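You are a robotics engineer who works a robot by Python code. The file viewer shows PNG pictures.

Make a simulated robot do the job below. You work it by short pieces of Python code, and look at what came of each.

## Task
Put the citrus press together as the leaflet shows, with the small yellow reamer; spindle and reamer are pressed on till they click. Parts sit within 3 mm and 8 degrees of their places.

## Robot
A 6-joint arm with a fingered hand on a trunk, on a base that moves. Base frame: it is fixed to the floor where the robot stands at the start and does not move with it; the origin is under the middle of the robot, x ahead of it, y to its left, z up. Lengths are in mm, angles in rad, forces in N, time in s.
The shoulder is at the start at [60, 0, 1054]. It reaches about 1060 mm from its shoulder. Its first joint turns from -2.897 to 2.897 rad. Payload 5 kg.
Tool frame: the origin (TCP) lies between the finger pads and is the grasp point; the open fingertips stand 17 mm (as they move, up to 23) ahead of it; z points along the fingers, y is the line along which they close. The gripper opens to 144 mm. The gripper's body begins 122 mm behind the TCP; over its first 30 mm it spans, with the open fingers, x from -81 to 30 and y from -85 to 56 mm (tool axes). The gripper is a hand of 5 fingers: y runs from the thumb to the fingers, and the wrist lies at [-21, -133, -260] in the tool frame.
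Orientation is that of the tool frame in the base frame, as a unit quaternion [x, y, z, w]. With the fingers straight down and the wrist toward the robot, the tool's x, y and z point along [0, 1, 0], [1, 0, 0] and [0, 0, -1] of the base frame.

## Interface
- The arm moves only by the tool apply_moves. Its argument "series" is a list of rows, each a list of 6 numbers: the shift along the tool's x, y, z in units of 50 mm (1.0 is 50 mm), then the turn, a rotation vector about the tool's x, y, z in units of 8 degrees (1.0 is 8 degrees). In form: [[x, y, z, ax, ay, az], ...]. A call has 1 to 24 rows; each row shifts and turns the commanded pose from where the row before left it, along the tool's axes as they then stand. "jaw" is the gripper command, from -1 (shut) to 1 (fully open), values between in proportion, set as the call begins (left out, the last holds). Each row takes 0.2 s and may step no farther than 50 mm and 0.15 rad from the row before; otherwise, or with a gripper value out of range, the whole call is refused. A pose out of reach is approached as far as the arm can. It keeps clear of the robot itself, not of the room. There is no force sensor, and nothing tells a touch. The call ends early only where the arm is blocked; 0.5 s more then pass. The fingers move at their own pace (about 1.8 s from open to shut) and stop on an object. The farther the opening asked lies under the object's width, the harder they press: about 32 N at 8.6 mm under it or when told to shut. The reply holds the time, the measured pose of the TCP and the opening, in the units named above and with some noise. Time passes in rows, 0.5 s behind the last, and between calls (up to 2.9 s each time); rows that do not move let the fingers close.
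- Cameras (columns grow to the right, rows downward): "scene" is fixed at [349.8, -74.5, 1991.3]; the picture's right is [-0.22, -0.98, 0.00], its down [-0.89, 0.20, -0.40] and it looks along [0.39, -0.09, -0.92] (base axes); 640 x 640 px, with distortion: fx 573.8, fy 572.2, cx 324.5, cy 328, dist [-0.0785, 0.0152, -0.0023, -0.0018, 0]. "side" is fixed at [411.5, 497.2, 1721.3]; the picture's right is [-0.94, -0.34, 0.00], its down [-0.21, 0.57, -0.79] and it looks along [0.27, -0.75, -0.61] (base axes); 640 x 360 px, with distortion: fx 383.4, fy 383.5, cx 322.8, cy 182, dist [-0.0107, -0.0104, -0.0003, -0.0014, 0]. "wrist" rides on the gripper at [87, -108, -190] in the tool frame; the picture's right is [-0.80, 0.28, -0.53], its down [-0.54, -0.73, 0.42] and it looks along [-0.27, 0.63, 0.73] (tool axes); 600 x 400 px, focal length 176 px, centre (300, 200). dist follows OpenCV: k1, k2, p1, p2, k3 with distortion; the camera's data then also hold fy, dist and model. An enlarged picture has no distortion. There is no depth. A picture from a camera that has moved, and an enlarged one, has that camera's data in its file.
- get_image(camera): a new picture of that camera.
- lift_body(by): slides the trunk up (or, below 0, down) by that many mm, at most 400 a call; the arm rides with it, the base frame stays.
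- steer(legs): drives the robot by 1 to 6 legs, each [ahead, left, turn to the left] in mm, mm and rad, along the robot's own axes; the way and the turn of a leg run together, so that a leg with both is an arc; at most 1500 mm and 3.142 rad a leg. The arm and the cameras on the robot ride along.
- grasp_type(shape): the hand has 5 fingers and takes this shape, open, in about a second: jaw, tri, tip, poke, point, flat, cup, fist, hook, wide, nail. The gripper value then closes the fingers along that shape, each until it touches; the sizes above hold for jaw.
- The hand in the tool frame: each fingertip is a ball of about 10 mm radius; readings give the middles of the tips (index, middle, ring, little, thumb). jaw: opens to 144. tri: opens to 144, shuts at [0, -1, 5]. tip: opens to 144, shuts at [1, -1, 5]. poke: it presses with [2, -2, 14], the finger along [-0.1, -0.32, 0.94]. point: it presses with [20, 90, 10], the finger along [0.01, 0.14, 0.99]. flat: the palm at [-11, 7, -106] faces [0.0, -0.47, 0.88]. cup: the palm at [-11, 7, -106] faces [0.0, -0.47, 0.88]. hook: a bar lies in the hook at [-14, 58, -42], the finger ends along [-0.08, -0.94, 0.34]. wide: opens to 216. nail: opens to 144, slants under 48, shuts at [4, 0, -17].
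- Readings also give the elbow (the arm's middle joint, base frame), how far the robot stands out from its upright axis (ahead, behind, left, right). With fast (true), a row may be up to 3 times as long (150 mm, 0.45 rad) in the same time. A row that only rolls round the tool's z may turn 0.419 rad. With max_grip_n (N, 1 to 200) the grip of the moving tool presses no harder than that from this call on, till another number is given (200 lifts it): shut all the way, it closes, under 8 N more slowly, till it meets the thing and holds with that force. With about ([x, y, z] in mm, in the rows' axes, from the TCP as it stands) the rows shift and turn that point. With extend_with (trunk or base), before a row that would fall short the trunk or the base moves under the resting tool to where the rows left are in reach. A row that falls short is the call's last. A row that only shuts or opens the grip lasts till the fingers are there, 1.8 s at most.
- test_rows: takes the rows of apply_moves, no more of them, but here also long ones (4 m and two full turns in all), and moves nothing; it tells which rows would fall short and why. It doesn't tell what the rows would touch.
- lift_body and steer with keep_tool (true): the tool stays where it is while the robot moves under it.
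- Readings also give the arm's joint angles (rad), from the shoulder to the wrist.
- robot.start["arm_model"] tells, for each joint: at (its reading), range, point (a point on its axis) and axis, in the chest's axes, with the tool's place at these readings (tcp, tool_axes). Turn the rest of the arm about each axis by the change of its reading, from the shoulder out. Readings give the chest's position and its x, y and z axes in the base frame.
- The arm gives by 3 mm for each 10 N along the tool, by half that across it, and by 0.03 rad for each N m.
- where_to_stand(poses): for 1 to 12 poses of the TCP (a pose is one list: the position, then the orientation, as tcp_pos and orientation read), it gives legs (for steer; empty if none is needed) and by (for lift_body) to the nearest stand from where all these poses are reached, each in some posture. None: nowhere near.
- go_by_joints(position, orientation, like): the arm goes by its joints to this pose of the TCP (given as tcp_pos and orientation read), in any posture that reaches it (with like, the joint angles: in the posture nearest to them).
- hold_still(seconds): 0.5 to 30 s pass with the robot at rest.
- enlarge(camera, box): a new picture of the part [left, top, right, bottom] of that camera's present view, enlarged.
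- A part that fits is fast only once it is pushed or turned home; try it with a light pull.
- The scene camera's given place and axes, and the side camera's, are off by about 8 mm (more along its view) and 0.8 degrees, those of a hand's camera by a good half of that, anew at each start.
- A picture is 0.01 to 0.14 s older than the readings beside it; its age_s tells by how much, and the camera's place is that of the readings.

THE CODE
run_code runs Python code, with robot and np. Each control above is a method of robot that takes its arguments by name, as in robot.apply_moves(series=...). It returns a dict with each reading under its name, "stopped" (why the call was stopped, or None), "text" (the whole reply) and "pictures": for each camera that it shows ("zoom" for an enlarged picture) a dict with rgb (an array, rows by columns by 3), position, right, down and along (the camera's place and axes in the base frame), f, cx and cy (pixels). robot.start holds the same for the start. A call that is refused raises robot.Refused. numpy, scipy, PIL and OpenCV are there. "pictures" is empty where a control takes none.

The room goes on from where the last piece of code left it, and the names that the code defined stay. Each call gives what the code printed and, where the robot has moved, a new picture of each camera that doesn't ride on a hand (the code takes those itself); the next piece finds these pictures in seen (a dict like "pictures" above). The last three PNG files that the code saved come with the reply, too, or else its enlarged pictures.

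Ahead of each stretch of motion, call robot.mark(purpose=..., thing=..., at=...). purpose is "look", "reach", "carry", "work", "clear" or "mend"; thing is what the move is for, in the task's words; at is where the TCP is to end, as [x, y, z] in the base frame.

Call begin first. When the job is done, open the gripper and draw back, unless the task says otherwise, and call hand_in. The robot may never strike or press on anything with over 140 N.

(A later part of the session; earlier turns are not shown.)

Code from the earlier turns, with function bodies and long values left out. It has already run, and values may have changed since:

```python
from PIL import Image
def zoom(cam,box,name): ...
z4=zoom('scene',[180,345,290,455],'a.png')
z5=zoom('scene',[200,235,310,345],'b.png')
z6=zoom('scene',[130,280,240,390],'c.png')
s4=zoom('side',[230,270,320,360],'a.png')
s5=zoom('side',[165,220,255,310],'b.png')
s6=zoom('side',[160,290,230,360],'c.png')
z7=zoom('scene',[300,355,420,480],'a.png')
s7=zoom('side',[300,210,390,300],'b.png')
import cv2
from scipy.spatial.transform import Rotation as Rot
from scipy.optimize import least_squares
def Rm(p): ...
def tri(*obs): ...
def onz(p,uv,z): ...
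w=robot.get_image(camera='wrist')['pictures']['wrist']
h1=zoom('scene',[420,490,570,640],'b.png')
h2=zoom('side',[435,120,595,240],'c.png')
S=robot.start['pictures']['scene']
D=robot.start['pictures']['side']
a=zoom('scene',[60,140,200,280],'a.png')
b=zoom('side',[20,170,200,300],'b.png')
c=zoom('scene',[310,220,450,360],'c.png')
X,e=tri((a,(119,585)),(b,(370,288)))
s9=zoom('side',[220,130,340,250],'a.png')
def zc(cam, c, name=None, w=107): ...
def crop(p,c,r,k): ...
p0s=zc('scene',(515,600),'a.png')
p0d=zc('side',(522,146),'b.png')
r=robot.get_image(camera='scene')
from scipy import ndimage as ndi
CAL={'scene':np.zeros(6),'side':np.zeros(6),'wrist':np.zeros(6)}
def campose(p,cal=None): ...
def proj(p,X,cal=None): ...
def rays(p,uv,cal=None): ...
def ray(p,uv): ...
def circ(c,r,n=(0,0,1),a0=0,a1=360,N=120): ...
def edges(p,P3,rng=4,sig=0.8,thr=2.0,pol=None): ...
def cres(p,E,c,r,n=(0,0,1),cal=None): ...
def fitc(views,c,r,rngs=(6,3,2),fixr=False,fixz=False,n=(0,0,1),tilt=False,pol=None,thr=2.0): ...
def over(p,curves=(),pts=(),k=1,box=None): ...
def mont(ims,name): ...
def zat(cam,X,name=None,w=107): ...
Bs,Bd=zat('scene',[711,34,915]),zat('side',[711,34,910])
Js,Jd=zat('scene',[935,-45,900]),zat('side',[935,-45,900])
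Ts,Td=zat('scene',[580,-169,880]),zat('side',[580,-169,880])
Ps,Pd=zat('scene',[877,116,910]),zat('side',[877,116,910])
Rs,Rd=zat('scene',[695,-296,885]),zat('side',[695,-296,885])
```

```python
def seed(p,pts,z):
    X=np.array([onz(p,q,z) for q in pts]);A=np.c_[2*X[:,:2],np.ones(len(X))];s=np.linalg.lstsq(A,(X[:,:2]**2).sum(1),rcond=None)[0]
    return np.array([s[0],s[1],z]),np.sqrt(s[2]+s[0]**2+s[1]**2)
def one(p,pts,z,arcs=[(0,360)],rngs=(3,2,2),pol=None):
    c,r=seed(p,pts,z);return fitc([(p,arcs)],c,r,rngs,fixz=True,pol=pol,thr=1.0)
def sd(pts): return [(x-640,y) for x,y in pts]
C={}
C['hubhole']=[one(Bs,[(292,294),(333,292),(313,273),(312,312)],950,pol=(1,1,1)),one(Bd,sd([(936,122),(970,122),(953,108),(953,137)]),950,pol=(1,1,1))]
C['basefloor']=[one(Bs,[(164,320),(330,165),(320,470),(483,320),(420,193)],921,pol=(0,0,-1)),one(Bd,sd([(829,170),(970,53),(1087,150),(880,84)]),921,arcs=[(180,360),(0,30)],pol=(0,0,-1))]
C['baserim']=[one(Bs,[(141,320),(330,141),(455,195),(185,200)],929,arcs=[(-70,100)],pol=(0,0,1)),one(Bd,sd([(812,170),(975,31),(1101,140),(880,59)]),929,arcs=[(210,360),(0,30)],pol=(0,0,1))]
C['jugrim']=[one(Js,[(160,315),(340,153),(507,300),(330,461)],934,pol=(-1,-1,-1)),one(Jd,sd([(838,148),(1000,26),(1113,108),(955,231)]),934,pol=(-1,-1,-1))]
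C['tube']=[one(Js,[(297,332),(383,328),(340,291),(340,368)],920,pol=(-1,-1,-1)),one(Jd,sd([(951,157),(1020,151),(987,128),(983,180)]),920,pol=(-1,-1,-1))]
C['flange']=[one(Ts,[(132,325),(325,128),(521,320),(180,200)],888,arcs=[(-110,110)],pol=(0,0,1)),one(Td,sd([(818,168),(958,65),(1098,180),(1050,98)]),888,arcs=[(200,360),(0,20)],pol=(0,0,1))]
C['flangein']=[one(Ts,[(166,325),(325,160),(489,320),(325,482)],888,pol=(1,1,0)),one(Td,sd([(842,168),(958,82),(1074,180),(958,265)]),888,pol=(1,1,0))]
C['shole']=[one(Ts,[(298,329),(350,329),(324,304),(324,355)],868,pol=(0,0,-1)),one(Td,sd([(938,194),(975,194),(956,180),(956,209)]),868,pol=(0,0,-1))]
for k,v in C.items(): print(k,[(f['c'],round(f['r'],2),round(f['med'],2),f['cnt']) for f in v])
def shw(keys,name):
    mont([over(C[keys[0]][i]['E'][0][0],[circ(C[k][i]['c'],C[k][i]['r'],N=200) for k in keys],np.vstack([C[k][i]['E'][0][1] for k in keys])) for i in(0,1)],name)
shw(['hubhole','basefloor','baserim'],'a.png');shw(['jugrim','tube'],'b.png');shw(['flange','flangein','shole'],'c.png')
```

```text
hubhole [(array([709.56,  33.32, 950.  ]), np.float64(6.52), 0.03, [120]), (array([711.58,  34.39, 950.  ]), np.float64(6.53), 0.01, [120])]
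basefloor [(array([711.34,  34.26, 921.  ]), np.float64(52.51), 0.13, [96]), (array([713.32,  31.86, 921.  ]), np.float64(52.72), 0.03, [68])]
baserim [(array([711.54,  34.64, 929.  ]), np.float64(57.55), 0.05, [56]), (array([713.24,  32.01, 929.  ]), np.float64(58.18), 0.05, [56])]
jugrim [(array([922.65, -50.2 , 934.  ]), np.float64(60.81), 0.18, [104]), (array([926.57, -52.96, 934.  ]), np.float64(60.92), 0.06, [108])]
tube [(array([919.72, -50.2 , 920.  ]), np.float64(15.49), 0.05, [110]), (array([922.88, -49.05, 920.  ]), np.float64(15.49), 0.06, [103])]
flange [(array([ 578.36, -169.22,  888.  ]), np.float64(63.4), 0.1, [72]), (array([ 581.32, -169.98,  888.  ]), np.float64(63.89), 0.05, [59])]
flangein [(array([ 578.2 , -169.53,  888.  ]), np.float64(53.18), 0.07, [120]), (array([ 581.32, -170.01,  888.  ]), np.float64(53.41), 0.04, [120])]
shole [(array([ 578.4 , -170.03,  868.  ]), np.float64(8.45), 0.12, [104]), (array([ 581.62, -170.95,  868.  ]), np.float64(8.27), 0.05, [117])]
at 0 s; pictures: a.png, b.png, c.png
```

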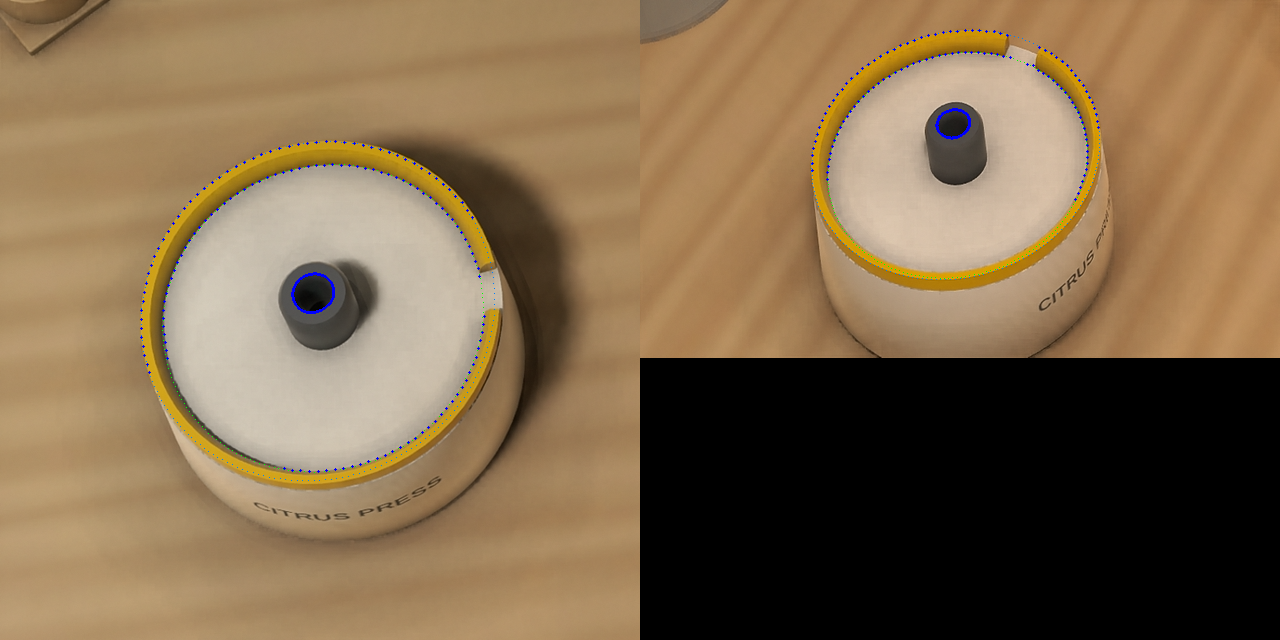

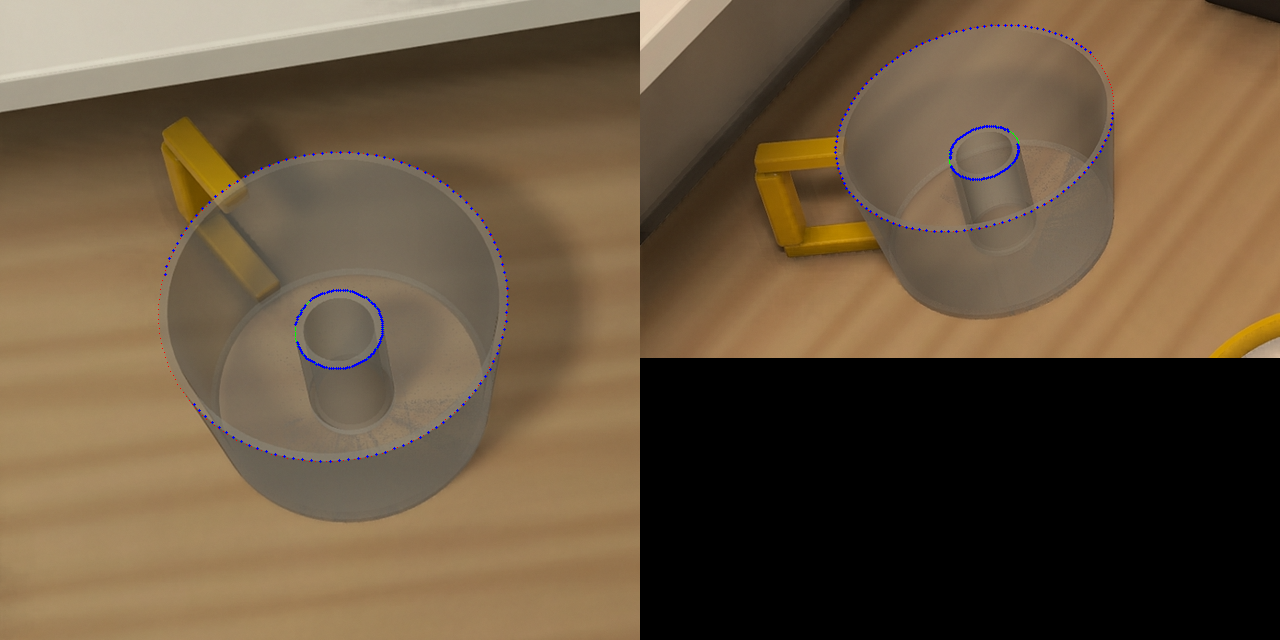

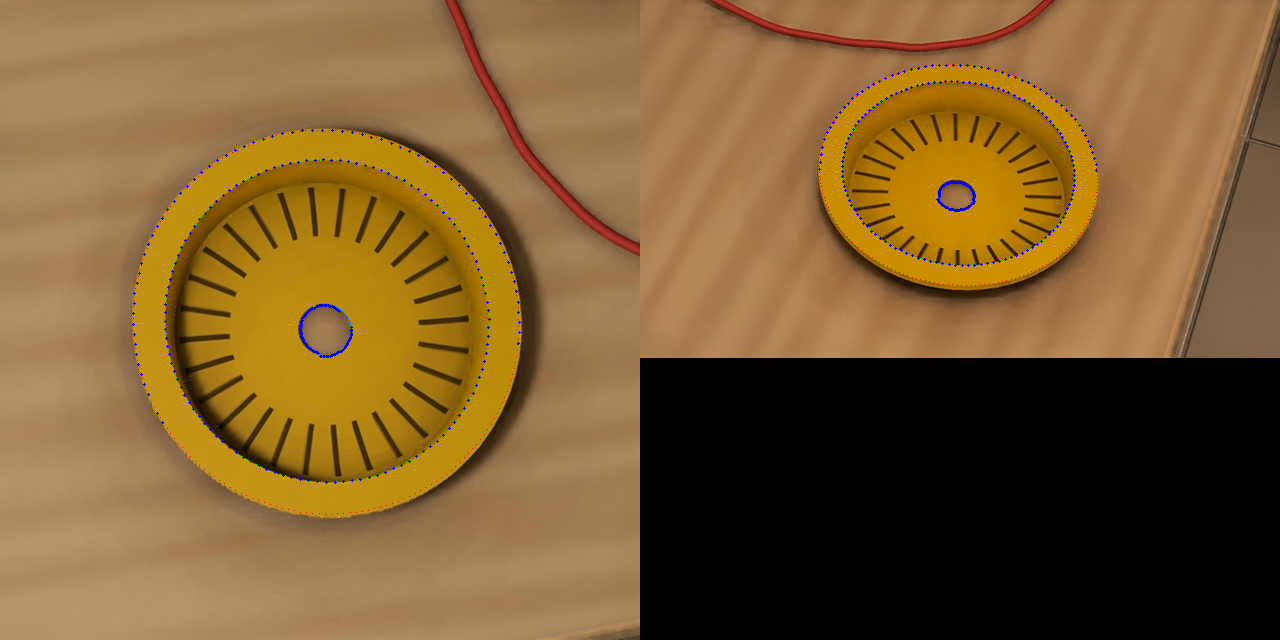

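```python
def pair(X,cams=('scene','side'),r=40,k=4):
    ims=[];ps=[]
    for cam in cams:
        p=zat(cam,X,w=100 if cam=='wrist' else 107);q=np.round(proj(p,X)[0]).astype(int)
        im=crop(p,q,r,k);ims.append(im);ps.append((p,q))
    return ims,ps
def grid(rows,name):
    W=max(sum(i.width for i in r) for r in rows);H=sum(r[0].height for r in rows);M=Image.new('RGB',(W,H));y=0
    for r in rows:
        x=0
        for i in r:M.paste(i,(x,y));x+=i.width
        y+=r[0].height
    M.save(name)
Image.fromarray(S['rgb'][440:640]).resize((1280,400),Image.BICUBIC).save('a.png')
Image.fromarray(D['rgb'][140:360,380:640]).resize((1040,880),Image.BICUBIC).save('b.png')
Image.fromarray(w['rgb']).resize((1200,800),Image.BICUBIC).save('c.png')
for uv in [(84,461),(86,566),(190,546),(290,627),(195,640),(390,503),(404,608),(487,585),(478,487),(570,468),(590,563)]:
    X=onz(S,uv,0);print(uv,X,proj(D,X)[0],proj(w,X)[0])
```

```text
(84, 461) [881.76 665.19   0.  ] [149.42 650.97] [125.72 137.43]
(86, 566) [531.31 683.07  -0.  ] [255.27 720.81] [ 64.54 167.67]
(190, 546) [525.79 337.63   0.  ] [305.32 572.81] [130.11 202.34]
(290, 627) [216.11  63.49   0.  ] [417.04 513.57] [132.83 273.2 ]
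(195, 640) [240.56 361.81   0.  ] [390.75 624.75] [ 73.67 242.28]
(390, 503) [ 519.73 -340.24    0.  ] [364.02 376.09] [231.52 255.12]
(404, 608) [ 191.16 -300.8     0.  ] [437.82 411.83] [195.39 304.66]
(487, 585) [ 195.59 -581.03    0.  ] [444.27 351.18] [238.97 321.14]
(478, 487) [ 503.22 -648.12    0.  ] [383.37 319.42] [267.77 276.22]
(570, 468) [ 489.96 -985.29    0.  ] [399.09 270.39] [303.3  296.13]
(590, 563) [ 177.38 -937.54    0.  ] [454.97 292.67] [285.   343.35]
at 0 s; pictures: a.png, b.png, c.png
```

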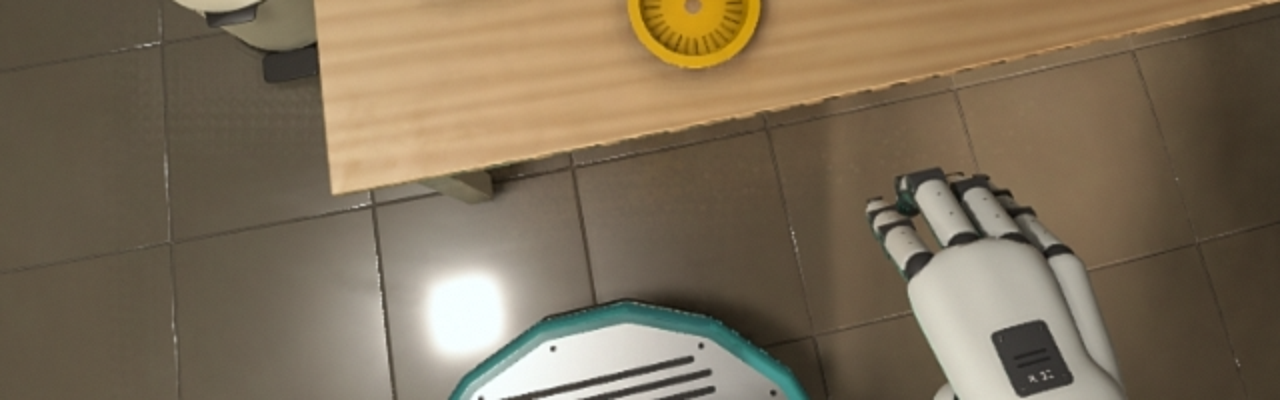

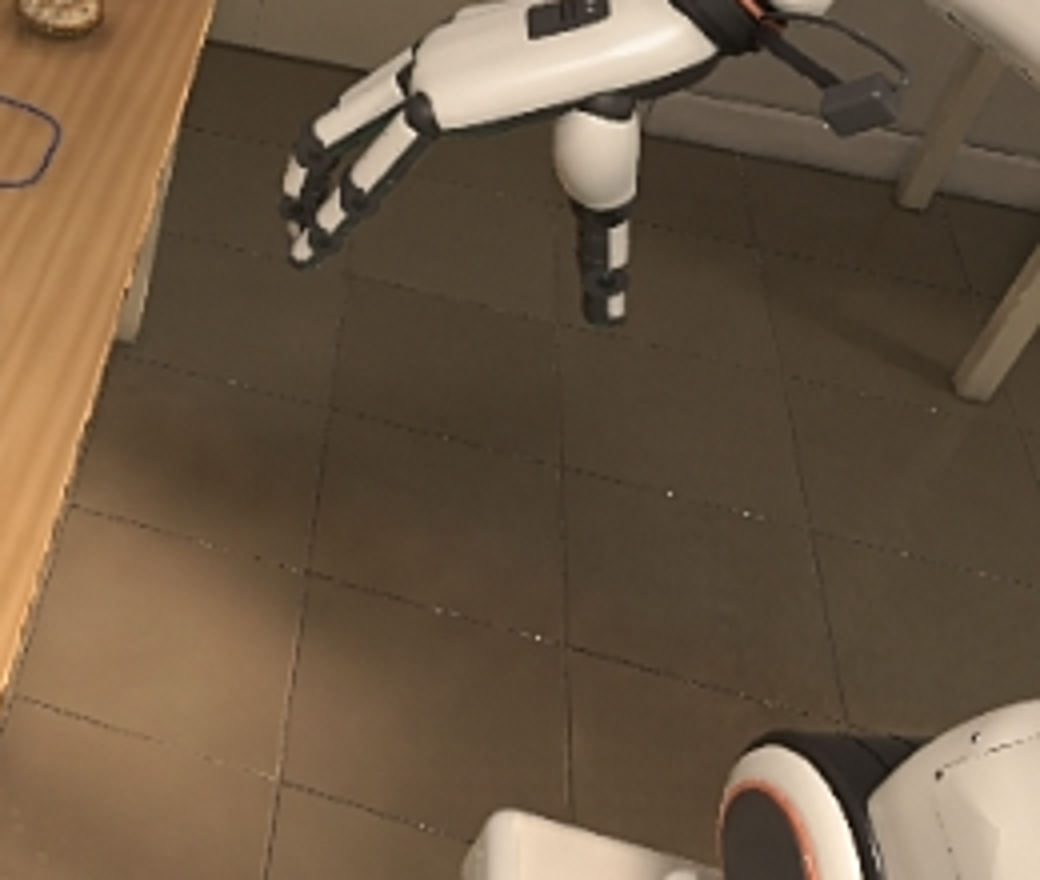

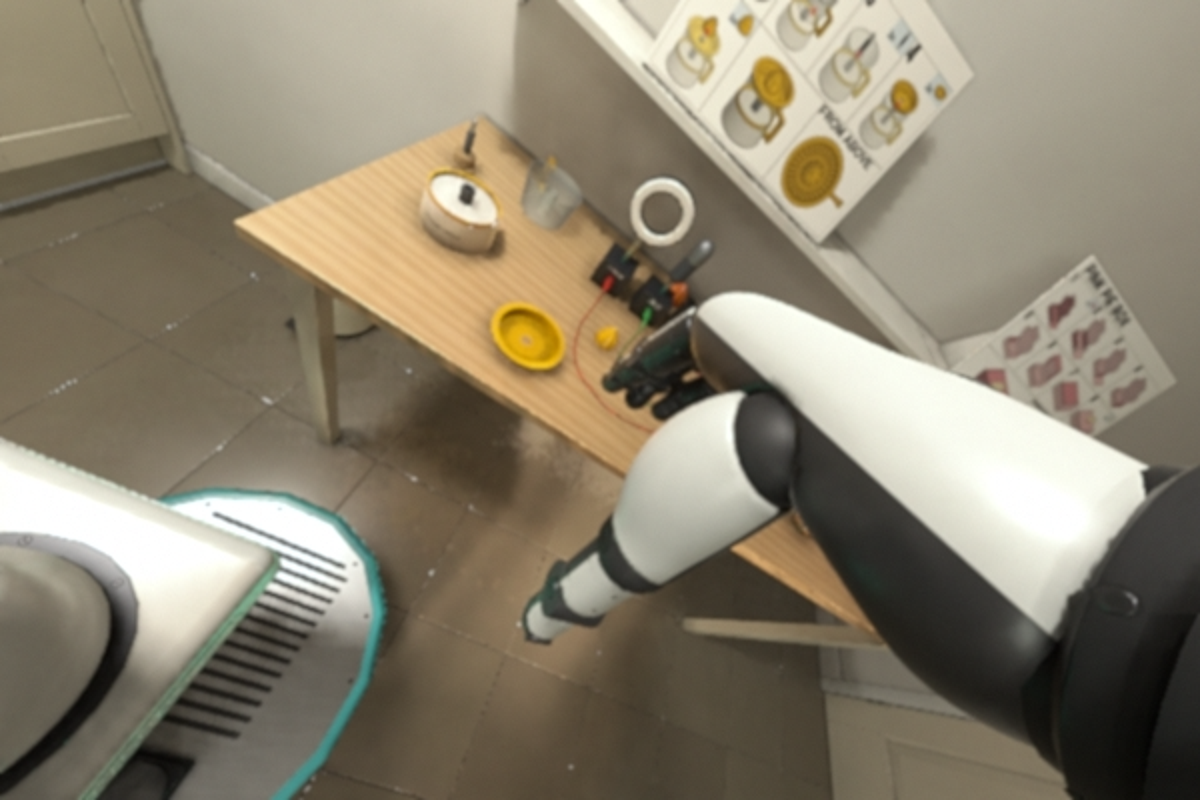

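```python
from PIL import ImageOps, ImageDraw
base={'scene':S,'side':D,'wrist':w}
FL=[('scene',(81,461)),('scene',(85,561)),('scene',(187,543)),('scene',(287,523)),('scene',(382,503)),('scene',(478,485)),('scene',(567,465)),('scene',(407,607)),('scene',(598,561)),
('side',(448,335)),('side',(456,283)),('side',(462,242)),('side',(522,302)),('side',(520,257)),('side',(592,322)),('side',(582,272)),('side',(398,267)),('side',(568,202)),
('wrist',(134,201)),('wrist',(236,255)),('wrist',(188,230)),('wrist',(205,307)),('wrist',(252,327)),('wrist',(71,171))]
tiles=[];FP=[]
for cam,uv in FL:
    X=onz(base[cam],uv,0);p=zc(cam,uv,w=100 if cam=='wrist' else 107);q=np.round(proj(p,X)[0]).astype(int)
    tiles.append(ImageOps.autocontrast(crop(p,q,50,2).convert('L'),cutoff=0.5).convert('RGB'));FP.append((p,q,X))
grid([tiles[i:i+6] for i in range(0,24,6)],'a.png')
print([ (f[2][:2].round()).tolist() for f in FP])
```

```text
[[884.0, 676.0], [548.0, 685.0], [537.0, 346.0], [531.0, 11.0], [526.0, -314.0], [510.0, -650.0], [502.0, -979.0], [192.0, -311.0], [177.0, -966.0], [188.0, -672.0], [178.0, -1005.0], [169.0, -1336.0], [-162.0, -997.0], [-164.0, -1328.0], [-494.0, -989.0], [-496.0, -1328.0], [501.0, -1008.0], [-502.0, -1983.0], [543.0, 330.0], [534.0, -367.0], [536.0, -14.0], [198.0, -355.0], [193.0, -676.0], [531.0, 652.0]]
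at 0 s; pictures: a.png
```

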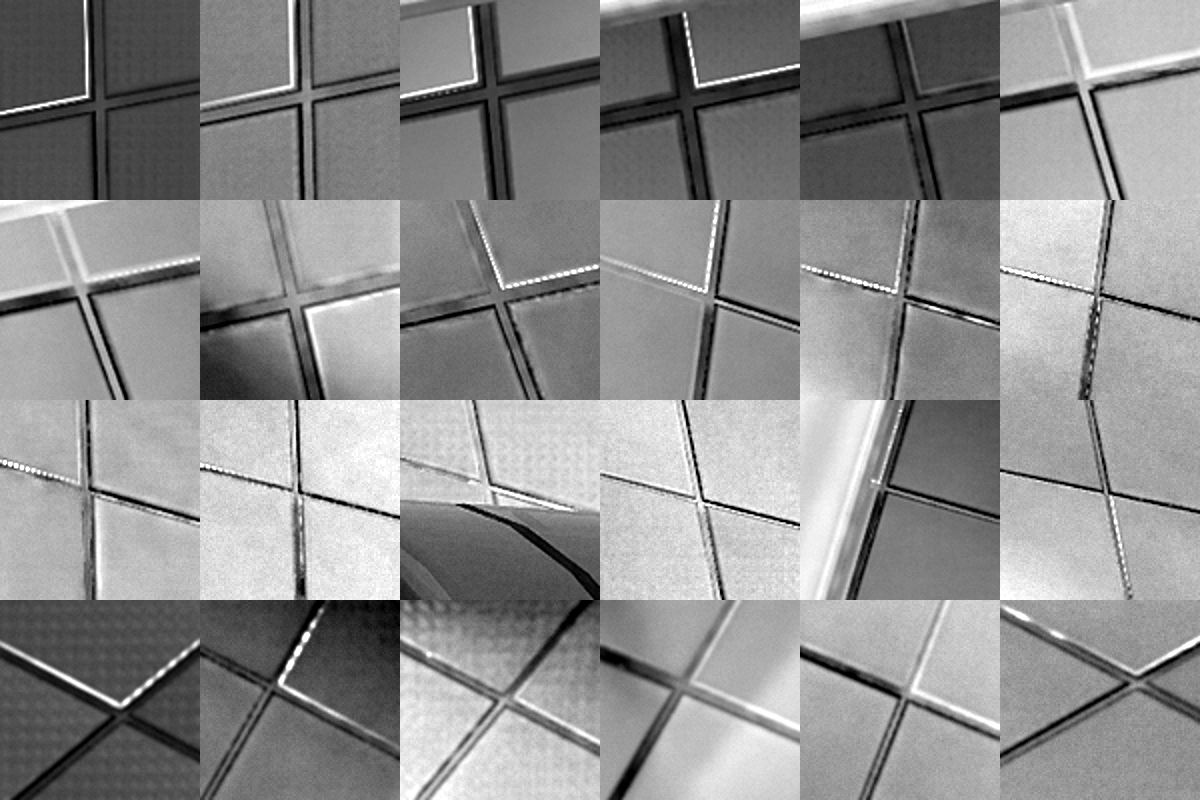

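```python
pk=[(99,104),(104,96),(90,91),(86,102),(111,108),(84,85),(80,89),(94,102),(99,96),(111,97),(101,96),(98,95),(86,88),(97,92),(88,88),(101,101),(84,87),(108,93),(121,114),(75,87),(107,100),(84,87),(107,96),(135,81)]
def unc(q,px,r,k): return np.array(q)-r+(np.array(px)+0.5)/k-0.5
def slim(p): return {k:v for k,v in p.items() if k!='rgb'}
FLO=[(slim(p),unc(q,px,50,2),(int(round((X[0]-530)/335)),int(round((X[1]+0)/335)))) for (p,q,X),px in zip(FP,pk)]
print([f[2] for f in FLO])
cand=[tri((S,(517,11)),(D,(243,12)))[0],tri((S,(501,196)),(D,(292,103)))[0],np.array([882.7,-92.8,1189.6]),np.array([877.4,116.3,953.9]),np.array([695,-296.3,911]),np.array([476,204,863.])]
print(cand)
rows=[];TP=[]
for X in cand:
    ims,ps=pair(X,('scene','side','wrist'),r=50,k=2);rows.append(ims);TP.append(ps)
grid([[r[i] for r in rows] for i in range(3)],'a.png')
```

```text
[(1, 2), (0, 2), (0, 1), (0, 0), (0, -1), (0, -2), (0, -3), (-1, -1), (-1, -3), (-1, -2), (-1, -3), (-1, -4), (-2, -3), (-2, -4), (-3, -3), (-3, -4), (0, -3), (-3, -6), (0, 1), (0, -1), (0, 0), (-1, -1), (-1, -2), (0, 2)]
[array([1014.01, -505.25, 1442.46]), array([ 874.38, -502.41, 1186.9 ]), array([ 882.7,  -92.8, 1189.6]), array([877.4, 116.3, 953.9]), array([ 695. , -296.3,  911. ]), array([476., 204., 863.])]
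at 0 s; pictures: a.png
```

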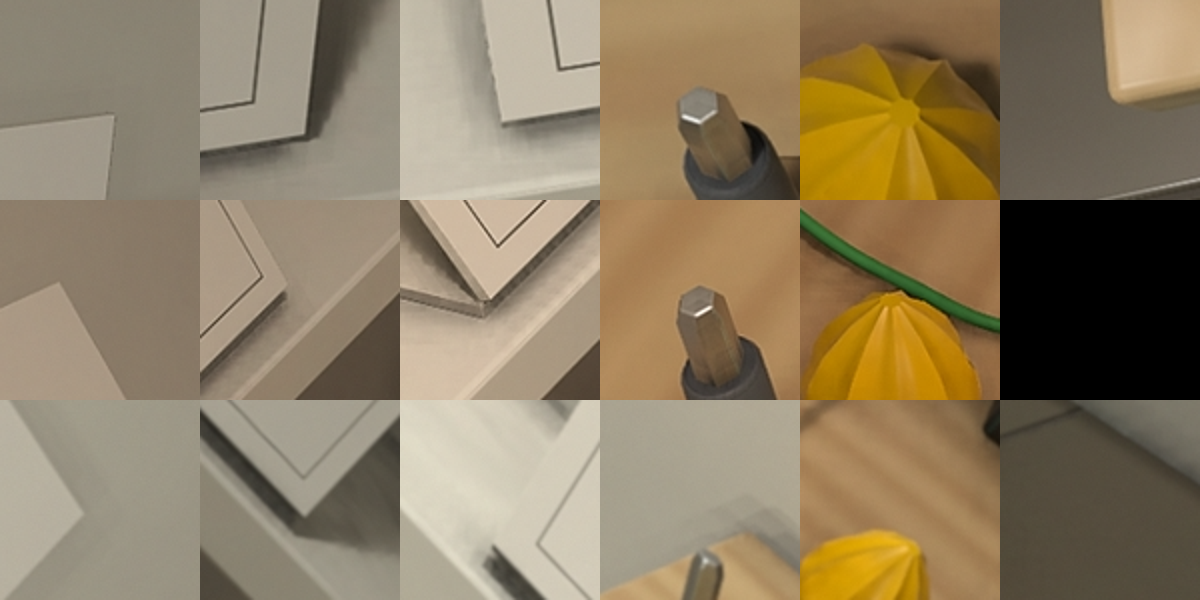

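```python
pk2=[[(112,116),(59,83),(83,114)],[(54,102),(62,76),(104,77)],[(158,69),(98,46),(138,144)],[(98,103),(98,99),(107,154)],[(104,113),(92,99),(112,149)]]
PTS={}
for nm,ps,pp in zip(['l0','l1','l2','spin','ream'],TP,pk2):
    PTS[nm]=[(slim(p),unc(q,px,50,2)) for (p,q),px in zip(ps,pp)]
def tpose(r): return np.array(r['tcp_pos'],float),Rot.from_quat(r['orientation']).as_matrix()
# hand screw observations: list of (tcp,R,[(pic,screw idx,uv)])
HAND=[(*tpose(robot.start),[(slim(p0s),i,np.array(q,float)) for i,q in enumerate([(233,443),(346,415),(303,593),(420,562)])]+[(slim(p0d),i,np.array(q,float)) for i,q in enumerate([(272,189),(269,156),(367,163),(364,129)])])]
CIR={k:[(slim(f['E'][0][0]),f['E'][0][1][::3]) for f in v] for k,v in C.items() if k not in('basefloor','shole')}
GRP={'hubhole':'base','baserim':'base','jugrim':'jug','tube':'jug','flange':'str','flangein':'str'}
PAR={'scene':np.zeros(6),'side':np.zeros(6),'wrist':np.zeros(6),'floor':np.array([530,0,-0.03,335.]),
 'base':np.array([711,34.]),'jug':np.array([922,-50.]),'str':np.array([580,-170.])}
for k in CIR: PAR['c_'+k]=np.array([C[k][0]['c'][2],C[k][0]['r']])
for k,v in PTS.items(): PAR['p_'+k]=tri(*v)[0]
t0,R0=HAND[0][:2]
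PAR['screws']=np.concatenate([R0.T@(tri(*[(p,q) for p,i,q in HAND[0][2] if i==j])[0]-t0) for j in range(4)])
WPOSE={}   # per-stop pose corrections for wrist pictures: key -> handled as hand pose noise
def bundle(verbose=True):
    global CAL
    for i in range(len(HAND)): PAR.setdefault('h%d'%i,np.zeros(6))
    keys=list(PAR);sz=np.cumsum([0]+[len(PAR[k]) for k in keys])
    def un(x): return {k:x[sz[i]:sz[i+1]] for i,k in enumerate(keys)}
    def wp(p,P):
        if p['cam']!='wrist': return p
        i=p.get('stop',0);t,R=HAND[i][:2];h=P['h%d'%i];Q=Rot.from_rotvec(h[:3]).as_matrix()
        q=dict(p);q['position']=t+h[3:]+Q@(np.array(p['position'])-t)
        for k in('right','down','along'):q[k]=Q@np.array(p[k])
        return q
    def f(x,parts=False):
        P=un(x);o={}
        o['prior']=np.concatenate([np.r_[P[c][:3]/(0.014*s),P[c][3:]/(np.array([8,8,12])*s)] for c,s in(('scene',1),('side',1),('wrist',0.55))])
        g=P['floor'];ca,sa=np.cos(g[2]),np.sin(g[2])
        o['floor']=np.concatenate([(proj(wp(p,P),[g[0]+g[3]*(i*ca-j*sa),g[1]+g[3]*(i*sa+j*ca),0],P)[0]-q)/1.2 for p,q,(i,j) in FLO])
        o['pts']=np.concatenate([(proj(wp(p,P),P['p_'+k],P)[0]-q)/0.8 for k,v in PTS.items() for p,q in v])
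        o['cir']=np.concatenate([cres(wp(p,P),E,np.r_[P[GRP[k]],P['c_'+k][0]],P['c_'+k][1],cal=P)/0.4 for k,v in CIR.items() for p,E in v])
        L=[];M=[]
        for i,(t,R,ob) in enumerate(HAND):
            h=P['h%d'%i];Q=Rot.from_rotvec(h[:3]).as_matrix();M.append(np.r_[h[:3]/0.002,h[3:]/0.6])
            for p,j,q in ob: L.append((proj(p,t+h[3:]+Q@R@P['screws'][3*j:3*j+3],P)[0]-q)/0.8)
        o['hand']=np.concatenate(L);o['hp']=np.concatenate(M)
        return o if parts else np.concatenate(list(o.values()))
    x0=np.concatenate([PAR[k] for k in keys])
    s=least_squares(f,x0,loss='soft_l1',f_scale=1.5,x_scale='jac',max_nfev=40)
    P=un(s.x);PAR.update({k:v.copy() for k,v in P.items()});CAL={c:PAR[c] for c in('scene','side','wrist')}
    sg=un(np.sqrt(np.diag(np.linalg.pinv(s.jac.T@s.jac))))
    if verbose:
        print({k:round(float(np.sqrt(np.mean(v**2))),2) for k,v in f(s.x,True).items()})
        for k in keys:
            if k in CAL or k[0]=='h': print(k,np.degrees(PAR[k][:3]),PAR[k][3:],'+-',np.degrees(sg[k][:3]),sg[k][3:])
            else: print(k,PAR[k],'+-',sg[k][:4])
    return f(s.x,True)
import time;t_=time.time();o=bundle();print(time.time()-t_);print(o['floor'].reshape(-1,2).T,o['pts'],o['hand'])
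```

```text
{'prior': 0.53, 'floor': 0.44, 'pts': 0.53, 'cir': 0.26, 'hand': 0.73, 'hp': 0.1}
scene [-0.13 -0.83  0.78] [-4.85 -3.19 -4.4 ] +- [0.08 0.15 0.33] [3.99 4.14 6.24]
side [-0.21  0.08  0.13] [0.97 7.5  3.03] +- [0.06 0.28 0.22] [4.69 4.03 6.29]
wrist [ 0.39  0.12 -0.19] [1.51 1.24 0.47] +- [0.23 0.19 0.27] [3.8  3.55 4.86]
floor [530.27 -17.03  -0.02 333.15] +- [4.51 4.69 0.01 1.03]
base [718.49  22.97] +- [4.14 5.05]
jug [934.85 -61.83] +- [4.33 5.91]
str [ 585.91 -187.62] +- [4.25 4.55]
c_hubhole [925.82   6.69] +- [3.1  0.05]
c_baserim [909.19  59.01] +- [3.1  0.26]
c_jugrim [915.82  62.01] +- [3.14 0.23]
c_tube [895.8   15.87] +- [3.11 0.08]
c_flange [862.35  65.4 ] +- [2.94 0.25]
c_flangein [862.14  54.8 ] +- [2.93 0.2 ]
p_l0 [1037.1  -521.59 1436.78] +- [5.42 6.45 4.61]
p_l1 [ 890.29 -511.44 1183.01] +- [5.26 5.78 3.87]
p_l2 [ 895.03 -109.35 1182.49] +- [4.29 5.7  3.8 ]
p_spin [886.82 108.88 933.31] +- [4.33 5.79 3.15]
p_ream [ 705.83 -317.78  884.38] +- [4.56 4.96 3.06]
screws [  -5.99   -5.59 -162.26  -30.4    -5.59 -162.     -5.97  -31.46 -178.54  -30.18  -31.29 -178.85] +- [3.95 4.41 4.05 3.96]
h0 [ 0.01  0.02 -0.01] [-0.01 -0.04  0.  ] +- [0.11 0.11 0.11] [0.6 0.6 0.6]
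10.197372198104858
[[-0.63  0.04  0.29  0.18  0.48 -0.35  0.3   0.13 -0.27 -0.06  0.16 -0.29  0.23  0.05  0.04  0.05 -0.47  0.27  0.24 -1.14 -0.88 -0.38  0.25  0.05]
 [-0.28 -0.01  0.23 -0.03 -0.68  0.2   0.12 -0.35  0.54 -0.1   0.06 -0.07  0.55  0.39 -1.43 -0.06 -0.67  0.42  0.56 -0.1   0.1  -0.11 -0.76  0.35]] [-0.04 -0.07  0.14  0.01 -0.04  0.01 -0.56 -0.34  0.62 -0.08  0.31  0.65  1.11  0.07 -0.46  0.08 -1.11 -0.72 -0.35  1.08 -0.67 -0.44  0.97  0.29
  0.07  0.44 -0.52  0.21  0.7  -0.15] [-0.02 -0.24 -0.05 -0.63  0.02  0.23  0.05  0.76  0.43  0.11  1.42  0.27 -0.43 -0.1  -2.18 -0.3 ]
at 0 s; pictures: none, as the robot has not moved
```

```python
def axz(p,uv,xy):
    # height & distance where the ray passes the vertical axis at xy
    o,d=ray(p,uv);t=((np.array(xy)-o[:2])@d[:2])/(d[:2]@d[:2]);X=o+t*d;return round(X[2],1),round(float(np.linalg.norm(X[:2]-xy)),1)
print('stand corner',tri((z6,(297,401)),(s6,(369,249))))
print('shelf',tri((a,(119,585)),(b,(370,288))),tri((a,(134,606)),(b,(376,302))))
X=tri((a,(119,585)),(b,(370,288)))[0];print(onz(S,(639,185),X[2]))
print('ring centre',tri((S,(357,266)),(D,(263,186))))
B=PAR['base'];J=PAR['jug'];T=PAR['str']
def fz(views,xy,z,r,rngs=(5,3,2),pol=None):
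    # z and r of a circle on a known axis
    for rg in rngs:
        Es=[np.vstack([edges(p,circ([*xy,z],r,(0,0,1),a0,a1,max(6,int((a1-a0)/3))),rg,pol=pol,thr=1.) for a0,a1 in arcs]) for p,arcs in views]
        s=least_squares(lambda x:np.concatenate([cres(v[0],E,np.r_[xy,x[0]],x[1]) for v,E in zip(views,Es)]),[z,r],loss='cauchy',f_scale=0.25);z,r=s.x
    return round(z,2),round(r,2),round(float(np.median(np.abs(s.fun))),2)
print('base floor',fz([(Bs,[(-70,80)]),(Bd,[(200,260),(285,380)])],B,901,54,pol=(0,0,-1)))
print('hub top outer',fz([(Bs,[(-70,100)]),(Bd,[(210,380)])],B,925.8,11,pol=(1,1,1)))
print('hub foot',fz([(Bs,[(120,270)]),(Bd,[(50,200)])],B,901,11.5,pol=(1,1,1)))
print('jug bottom',fz([(Js,[(110,250)]),(Jd,[(60,200)])],J,839,52))
print('tube inner',fz([(Js,[(0,360)]),(Jd,[(0,360)])],J,895.8,13,pol=(1,1,1)))
print('jug inner',fz([(Js,[(0,360)]),(Jd,[(0,360)])],J,915.8,59.5,rngs=(2,2),pol=(1,1,1)))
print('str hole',fz([(Ts,[(0,360)]),(Td,[(0,360)])],T,841,8.6,pol=(0,0,-1)))
mont([crop(Js,(215,200),100,3),crop(Jd,(180,195),100,3)],'a.png')
mont([crop(Bs,(490,288),50,6),crop(Bd,(382,55),50,6)],'b.png')
mont([crop(Ps,(320,320),120,3),crop(Pd,(320,179),120,3)],'c.png')
```

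```text
stand corner (array([857.91, 117.38, 840.99]), [0.09, 0.09])
shelf (array([ 889.08,  205.12, 1169.04]), [0.79, 0.79]) (array([ 889.02,  205.13, 1154.44]), [0.19, 0.19])
[ 869.34 -794.38 1169.04]
ring centre (array([ 877.38, -266.98, 1029.3 ]), [1.82, 1.82])
base floor (np.float64(900.93), np.float64(53.66), 0.05)
hub top outer (np.float64(924.49), np.float64(11.22), 0.11)
hub foot (np.float64(901.0), np.float64(11.98), 0.06)
jug bottom (np.float64(840.74), np.float64(51.92), 0.04)
tube inner (np.float64(895.84), np.float64(12.77), 0.03)
jug inner (np.float64(915.79), np.float64(59.0), 0.04)
str hole (np.float64(842.96), np.float64(8.5), 0.12)
at 0 s; pictures: a.png, b.png, c.png
```

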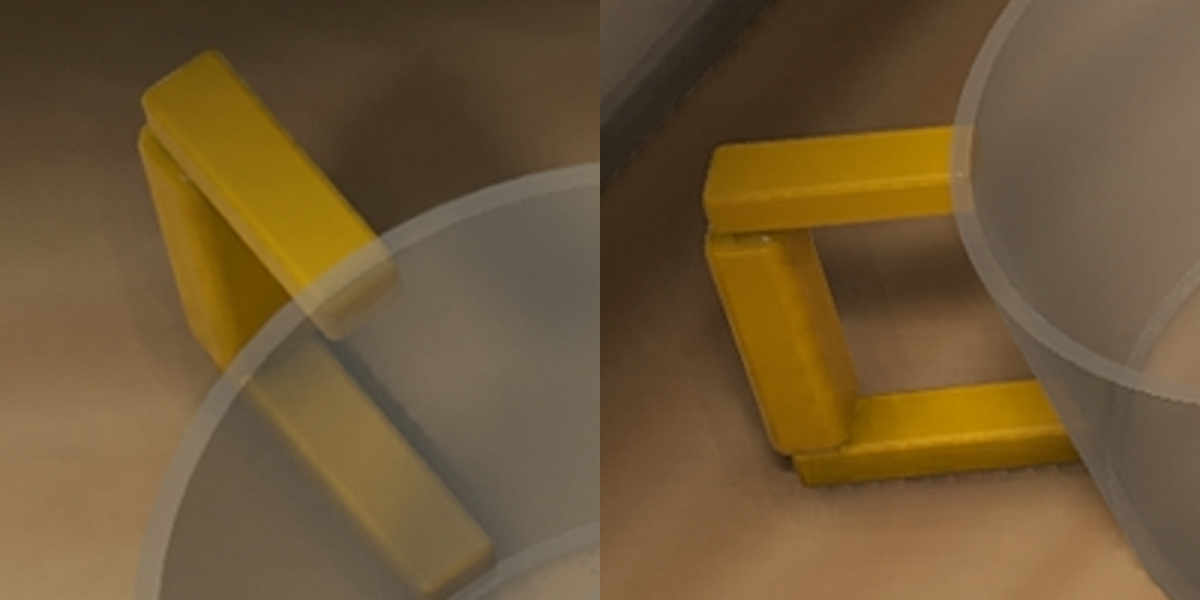

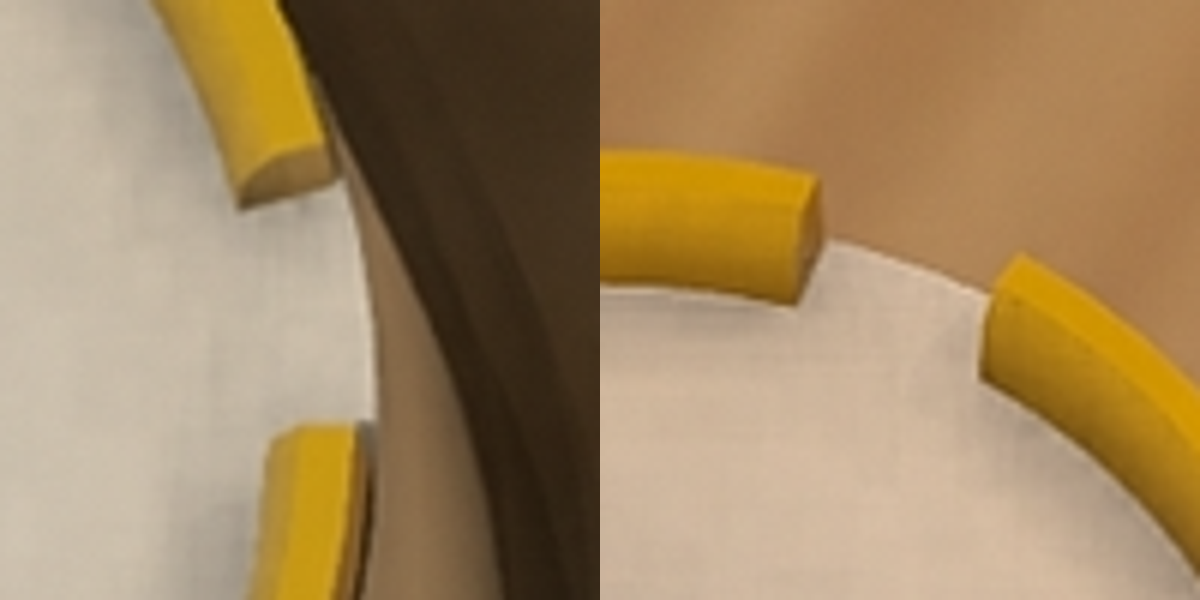

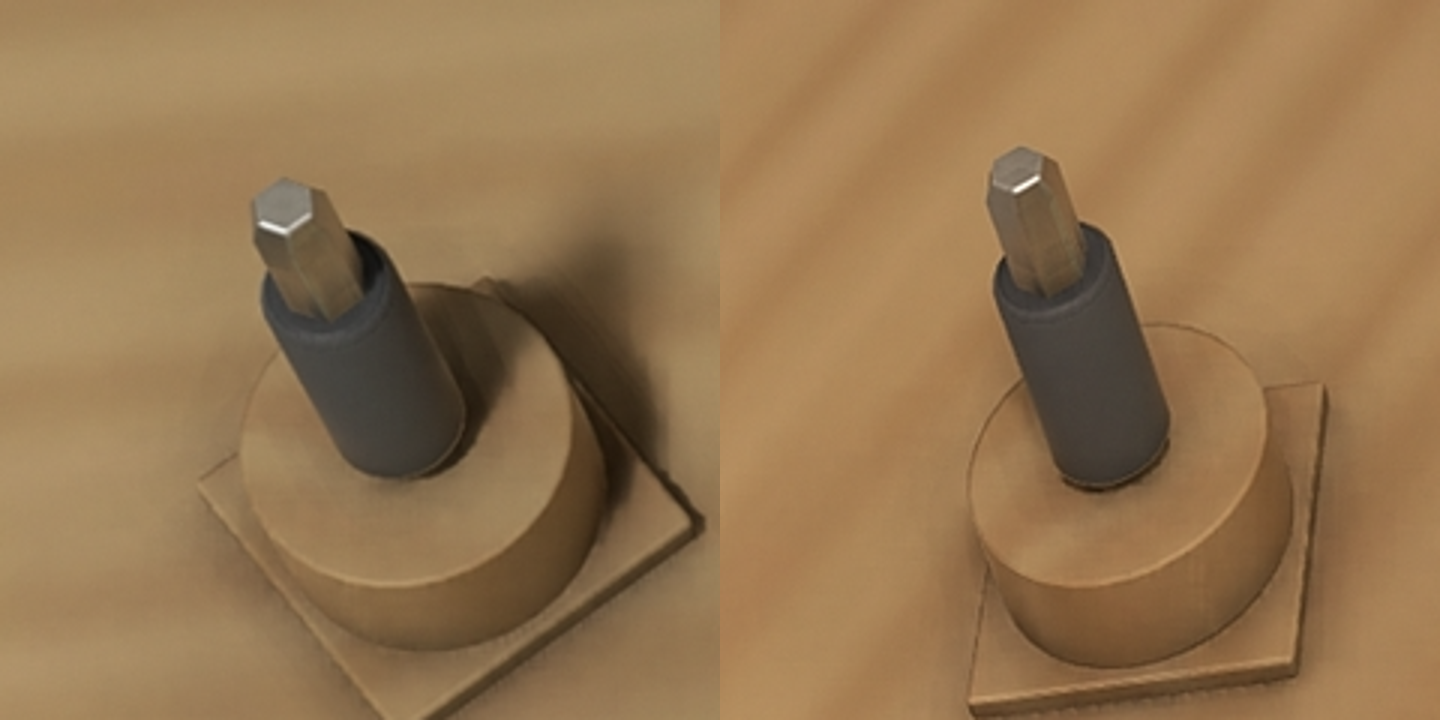

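```python
def pol_(X,c): v=X[:2]-c;return round(float(np.hypot(*v)),1),round(float(np.degrees(np.arctan2(v[1],v[0]))),2),round(float(X[2]),1)
NOT=[[(Bs,unc((490,288),(240,209),50,6)),(Bd,unc((382,55),(196,305),50,6))],[(Bs,unc((490,288),(323,144),50,6)),(Bd,unc((382,55),(220,176),50,6))],[(Bs,unc((490,288),(357,425),50,6)),(Bd,unc((382,55),(422,254),50,6))]]
for n_ in NOT: X,e=tri(*n_);print('notch',X,e,pol_(X,B))
print('notch floor other',pol_(onz(Bd,unc((382,55),(380,378),50,6),901),B))
HD=[[(Js,unc((215,200),(214,52),100,3)),(Jd,unc((180,195),(115,147),100,3))],[(Js,unc((215,200),(145,96),100,3)),(Jd,unc((180,195),(106,198),100,3))]]
for n_ in HD: X,e=tri(*n_);print('handle',X,e,pol_(X,J))
for px in[(205,485),(480,462)]: print('low arm',pol_(onz(Jd,unc((180,195),px,100,3),841.5),J))
for px in[(494,552),(428,590)]: print('low arm inner top',pol_(onz(Js,unc((215,200),px,100,3),850),J))
SP=PAR['p_spin']
print('sleeve top',tri((Ps,unc((320,320),(325,287),120,3)),(Pd,unc((320,179),(333,268),120,3))))
print('sleeve bottom',tri((Ps,unc((320,320),(402,420),120,3)),(Pd,unc((320,179),(391,440),120,3))))
print('stand top',fitc([(Ps,[(90,300)]),(Pd,[(0,200)])],[886,108,869],20,rngs=(8,4,2))['c'])
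hexs=[(287,178),(310,191),(312,216),(289,234),(258,222),(257,195)]
print([pol_(onz(Ps,unc((320,320),q,120,3),SP[2]),SP[:2]) for q in hexs])
mont([crop(Rs,(320,320),110,3),crop(Rd,(320,179),110,3)],'a.png')
AM=robot.start['arm_model'];q0=np.array(AM['at']);AP=np.array(AM['point']);AX=np.array(AM['axis']);QR=np.array(AM['range'])
def fk(q,chest):
    R=np.eye(3);t=np.zeros(3);pts=[]
    for i in range(7):
        pts.append(R@AP[i]+t+chest)
        if i==2: continue
        Q=Rot.from_rotvec(AX[i]/np.linalg.norm(AX[i])*(q[i]-q0[i])).as_matrix()
        t=t+R@(AP[i]-Q@AP[i]);R=R@Q
    return R@np.array(AM['tcp'])+t+chest,R@np.array(AM['tool_axes']).T,np.array(pts)
def ik(t,R,q,chest):
    idx=[0,1,3,4,5,6]
    def f(x):
        qq=np.zeros(7);qq[idx]=x;p,Q,_=fk(qq,chest);return np.r_[p-t,300*Rot.from_matrix(R.T@Q).as_rotvec()]
    s=least_squares(f,np.clip(np.array(q)[idx],QR[idx,0]+1e-3,QR[idx,1]-1e-3),bounds=(QR[idx,0],QR[idx,1]));qq=np.zeros(7);qq[idx]=s.x
    return qq,float(np.linalg.norm(s.fun))
def ori(psi,tilt=0,pitch=0):
    R=np.array([[0,1,0],[1,0,0],[0,0,-1.]]).T
    # tilt>0: little-finger side up (about tool y); pitch>0: fingers lean forward (wrist lower)
    return Rot.from_euler('z',psi,degrees=True).as_matrix()@R@Rot.from_euler('y',-tilt,degrees=True).as_matrix()@Rot.from_euler('x',-pitch,degrees=True).as_matrix()
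print(ori(90,35),ori(0,0,20))
```

```text
notch [722.79 -30.91 900.67] [0.04, 0.04] (54.1, -85.44, 900.7)
notch [722.85 -36.36 908.81] [0.04, 0.04] (59.5, -85.8, 908.8)
notch [706.43 -35.51 908.41] [0.04, 0.04] (59.7, -101.65, 908.4)
notch floor other (53.7, -101.76, 901.0)
handle [1025.84  -21.23  908.94] [0.3, 0.3] (99.6, 24.05, 908.9)
handle [1020.79  -12.17  909.35] [0.04, 0.04] (99.2, 30.02, 909.3)
low arm (99.3, 29.99, 841.5)
low arm (57.1, 32.66, 841.5)
low arm inner top (51.4, 21.81, 850.0)
low arm inner top (52.2, 32.52, 850.0)
sleeve top (array([886.92, 108.94, 910.2 ]), [0.05, 0.05])
sleeve bottom (array([887.93, 108.61, 868.64]), [0.08, 0.08])
stand top [887.14 108.82 865.96]
[(3.5, -16.03, 933.3), (3.6, -70.61, 933.3), (3.8, -121.81, 933.3), (3.8, -173.35, 933.3), (3.3, 118.17, 933.3), (3.2, 54.15, 933.3)]
[[-0.82  0.    0.57]
 [ 0.    1.   -0.  ]
 [-0.57  0.   -0.82]] [[ 0.    0.94  0.34]
 [ 1.    0.    0.  ]
 [ 0.    0.34 -0.94]]
at 0 s; pictures: a.png
```

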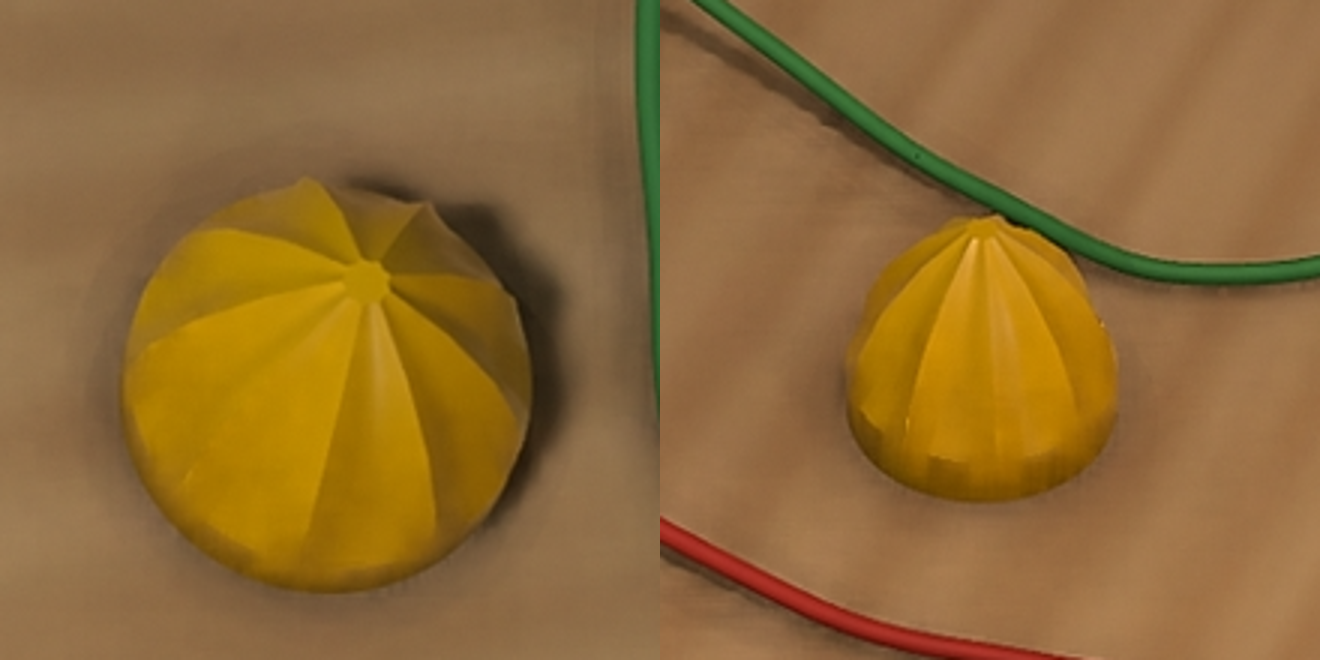

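```python
def quat(R): return Rot.from_matrix(R).as_quat()
def shelfdist(X):
    X=np.atleast_2d(X);xe=889+(X[:,1]-205)*0.0197
    dx=np.maximum(xe-X[:,0],0);dz=np.maximum(np.maximum(1154-X[:,2],X[:,2]-1169),0);dy=np.maximum(X[:,1]-205,0)
    return np.sqrt(dx**2+dz**2+dy**2)
def segdist(P0,P1,Q0,Q1):
    s=np.linspace(0,1,60)[:,None];A=P0+s*(P1-P0);Bq=Q0+s*(Q1-Q0);return np.min(np.linalg.norm(A[:,None]-Bq[None],axis=2))
plan=[('jug pick',[935,-62,905],ori(90,35)),('jug mid',[800,-30,990],ori(30,35)),('jug place',[718,23,965],ori(-30.7,35)),('spindle',[887,109,925],ori(20)),('sp in',[718,23,990],ori(55)),('str',[586,-188,863],ori(45)),('str in',[718,23,980],ori(55)),('ream',[706,-318,857],ori(10)),('ream in',[718,23,980],ori(55))]
for ch in ([130,0,1053],[130,-70,1053],[130,-140,1053]):
    q=q0.copy();print(ch)
    for nm,t,R in plan:
        q,e=ik(np.array(t,float),R,q,np.array(ch,float));_,_,P=fk(q,np.array(ch,float))
        occ=[min(segdist(P[3],P[5],np.array(t,float),campose(cm)[1]),segdist(P[1],P[3],np.array(t,float),campose(cm)[1])) for cm in(S,D)]
        print('  ',nm,q,round(e,1),'wrist',P[5].round(),'shelf',shelfdist(P[5]).round(),'occl',np.round(occ))
print('leg',onz(S,(240,540),0), tri((S,(243,540)),(w,(164,221))))
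```

```text
[130, 0, 1053]
   jug pick [ 0.31  0.73  0.    1.34  0.68  1.18 -2.96] 0.0 wrist [ 803. -195. 1130.] shelf [81.] occl [123. 247.]
   jug mid [-0.05  0.07  0.    2.09  2.36 -0.23 -3.  ] 4.7 wrist [ 616.   22. 1212.] shelf [272.] occl [ 99. 123.]
   jug place [-0.4   0.34  0.    1.79  2.63 -1.46 -1.56] 0.0 wrist [ 671.  204. 1190.] shelf [219.] occl [169.   5.]
   spindle [-0.19  0.42  0.    1.74  2.86 -0.3  -2.86] 65.1 wrist [ 724.  103. 1162.] shelf [163.] occl [ 54. 119.]
   sp in [ 0.21  0.16  0.    1.87  0.43  1.14 -1.86] 0.0 wrist [ 659.  -98. 1250.] shelf [238.] occl [ 82. 245.]
   str [ 0.75  0.23  0.    2.13  0.53  1.11 -2.4 ] 0.0 wrist [ 507. -297. 1123.] shelf [374.] occl [111. 255.]
   str in [ 0.21  0.17  0.    1.89  0.44  1.12 -1.87] 0.0 wrist [ 659.  -98. 1240.] shelf [235.] occl [ 83. 244.]
   ream [ 0.75  0.46  0.    1.81  0.71  0.76 -1.81] 0.0 wrist [ 578. -362. 1117.] shelf [302.] occl [103. 228.]
   ream in [ 0.21  0.17  0.    1.89  0.44  1.12 -1.87] 0.0 wrist [ 659.  -98. 1240.] shelf [235.] occl [ 83. 244.]
[130, -70, 1053]
   jug pick [ 0.2   0.68  0.    1.42  0.76  1.06 -2.89] 0.0 wrist [ 803. -195. 1130.] shelf [81.] occl [129. 247.]
   jug mid [-0.2   0.09  0.    2.05  2.26 -0.35 -2.75] 0.0 wrist [ 619.   18. 1215.] shelf [271.] occl [ 94. 126.]
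   jug place [-0.52  0.41  0.    1.68  2.73 -1.59 -1.48] 0.0 wrist [ 671.  204. 1190.] shelf [219.] occl [151.  11.]
   spindle [-0.28  0.46  0.    1.68  2.86 -0.34 -2.76] 52.2 wrist [ 728.   86. 1165.] shelf [159.] occl [ 41. 134.]
   sp in [-0.31 -0.07  0.    2.33  2.54 -0.1  -3.  ] 166.1 wrist [ 530.   38. 1180.] shelf [356.] occl [117. 152.]
   str [ 0.62  0.13  0.    2.27  0.64  1.   -2.33] 0.0 wrist [ 507. -297. 1123.] shelf [374.] occl [123. 255.]
   str in [ 0.06  0.14  0.    1.92  0.48  1.   -1.72] 0.0 wrist [ 659.  -98. 1240.] shelf [235.] occl [ 92. 244.]
   ream [ 0.65  0.36  0.    1.97  0.81  0.65 -1.77] 0.0 wrist [ 578. -362. 1117.] shelf [302.] occl [108. 228.]
   ream in [ 0.06  0.14  0.    1.92  0.48  1.   -1.72] 0.0 wrist [ 659.  -98. 1240.] shelf [235.] occl [ 92. 244.]
[130, -140, 1053]
   jug pick [ 0.09  0.65  0.    1.47  0.82  0.95 -2.82] 0.0 wrist [ 803. -195. 1130.] shelf [81.] occl [132. 247.]
   jug mid [-0.35  0.14  0.    1.99  2.22 -0.48 -2.55] 0.0 wrist [ 619.   18. 1215.] shelf [271.] occl [ 94. 126.]
   jug place [-0.62  0.51  0.    1.53  2.83 -1.72 -1.4 ] 0.0 wrist [ 671.  204. 1190.] shelf [219.] occl [134.  10.]
   spindle [-0.37  0.52  0.    1.58  2.86 -0.4  -2.67] 41.6 wrist [ 732.   73. 1168.] shelf [154.] occl [ 31. 146.]
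   sp in [-0.45 -0.03  0.    2.17  2.81 -0.35 -3.  ] 144.6 wrist [ 546.   32. 1219.] shelf [343.] occl [ 90. 152.]
   str [ 0.46  0.04  0.    2.38  0.75  0.88 -2.23] 0.0 wrist [ 507. -297. 1123.] shelf [374.] occl [134. 255.]
   str in [-0.09  0.14  0.    1.91  0.48  0.9  -1.56] 0.0 wrist [ 659.  -98. 1240.] shelf [235.] occl [ 99. 244.]
   ream [ 0.52  0.27  0.    2.1   0.9   0.54 -1.71] 0.0 wrist [ 578. -362. 1117.] shelf [302.] occl [111. 228.]
   ream in [-0.09  0.14  0.    1.91  0.48  0.9  -1.56] 0.0 wrist [ 659.  -98. 1240.] shelf [235.] occl [ 99. 244.]
leg [507.76 141.06   0.  ] (array([506.54, 127.34,  14.04]), [3.2, 3.2])
at 0 s; pictures: none, as the robot has not moved
```

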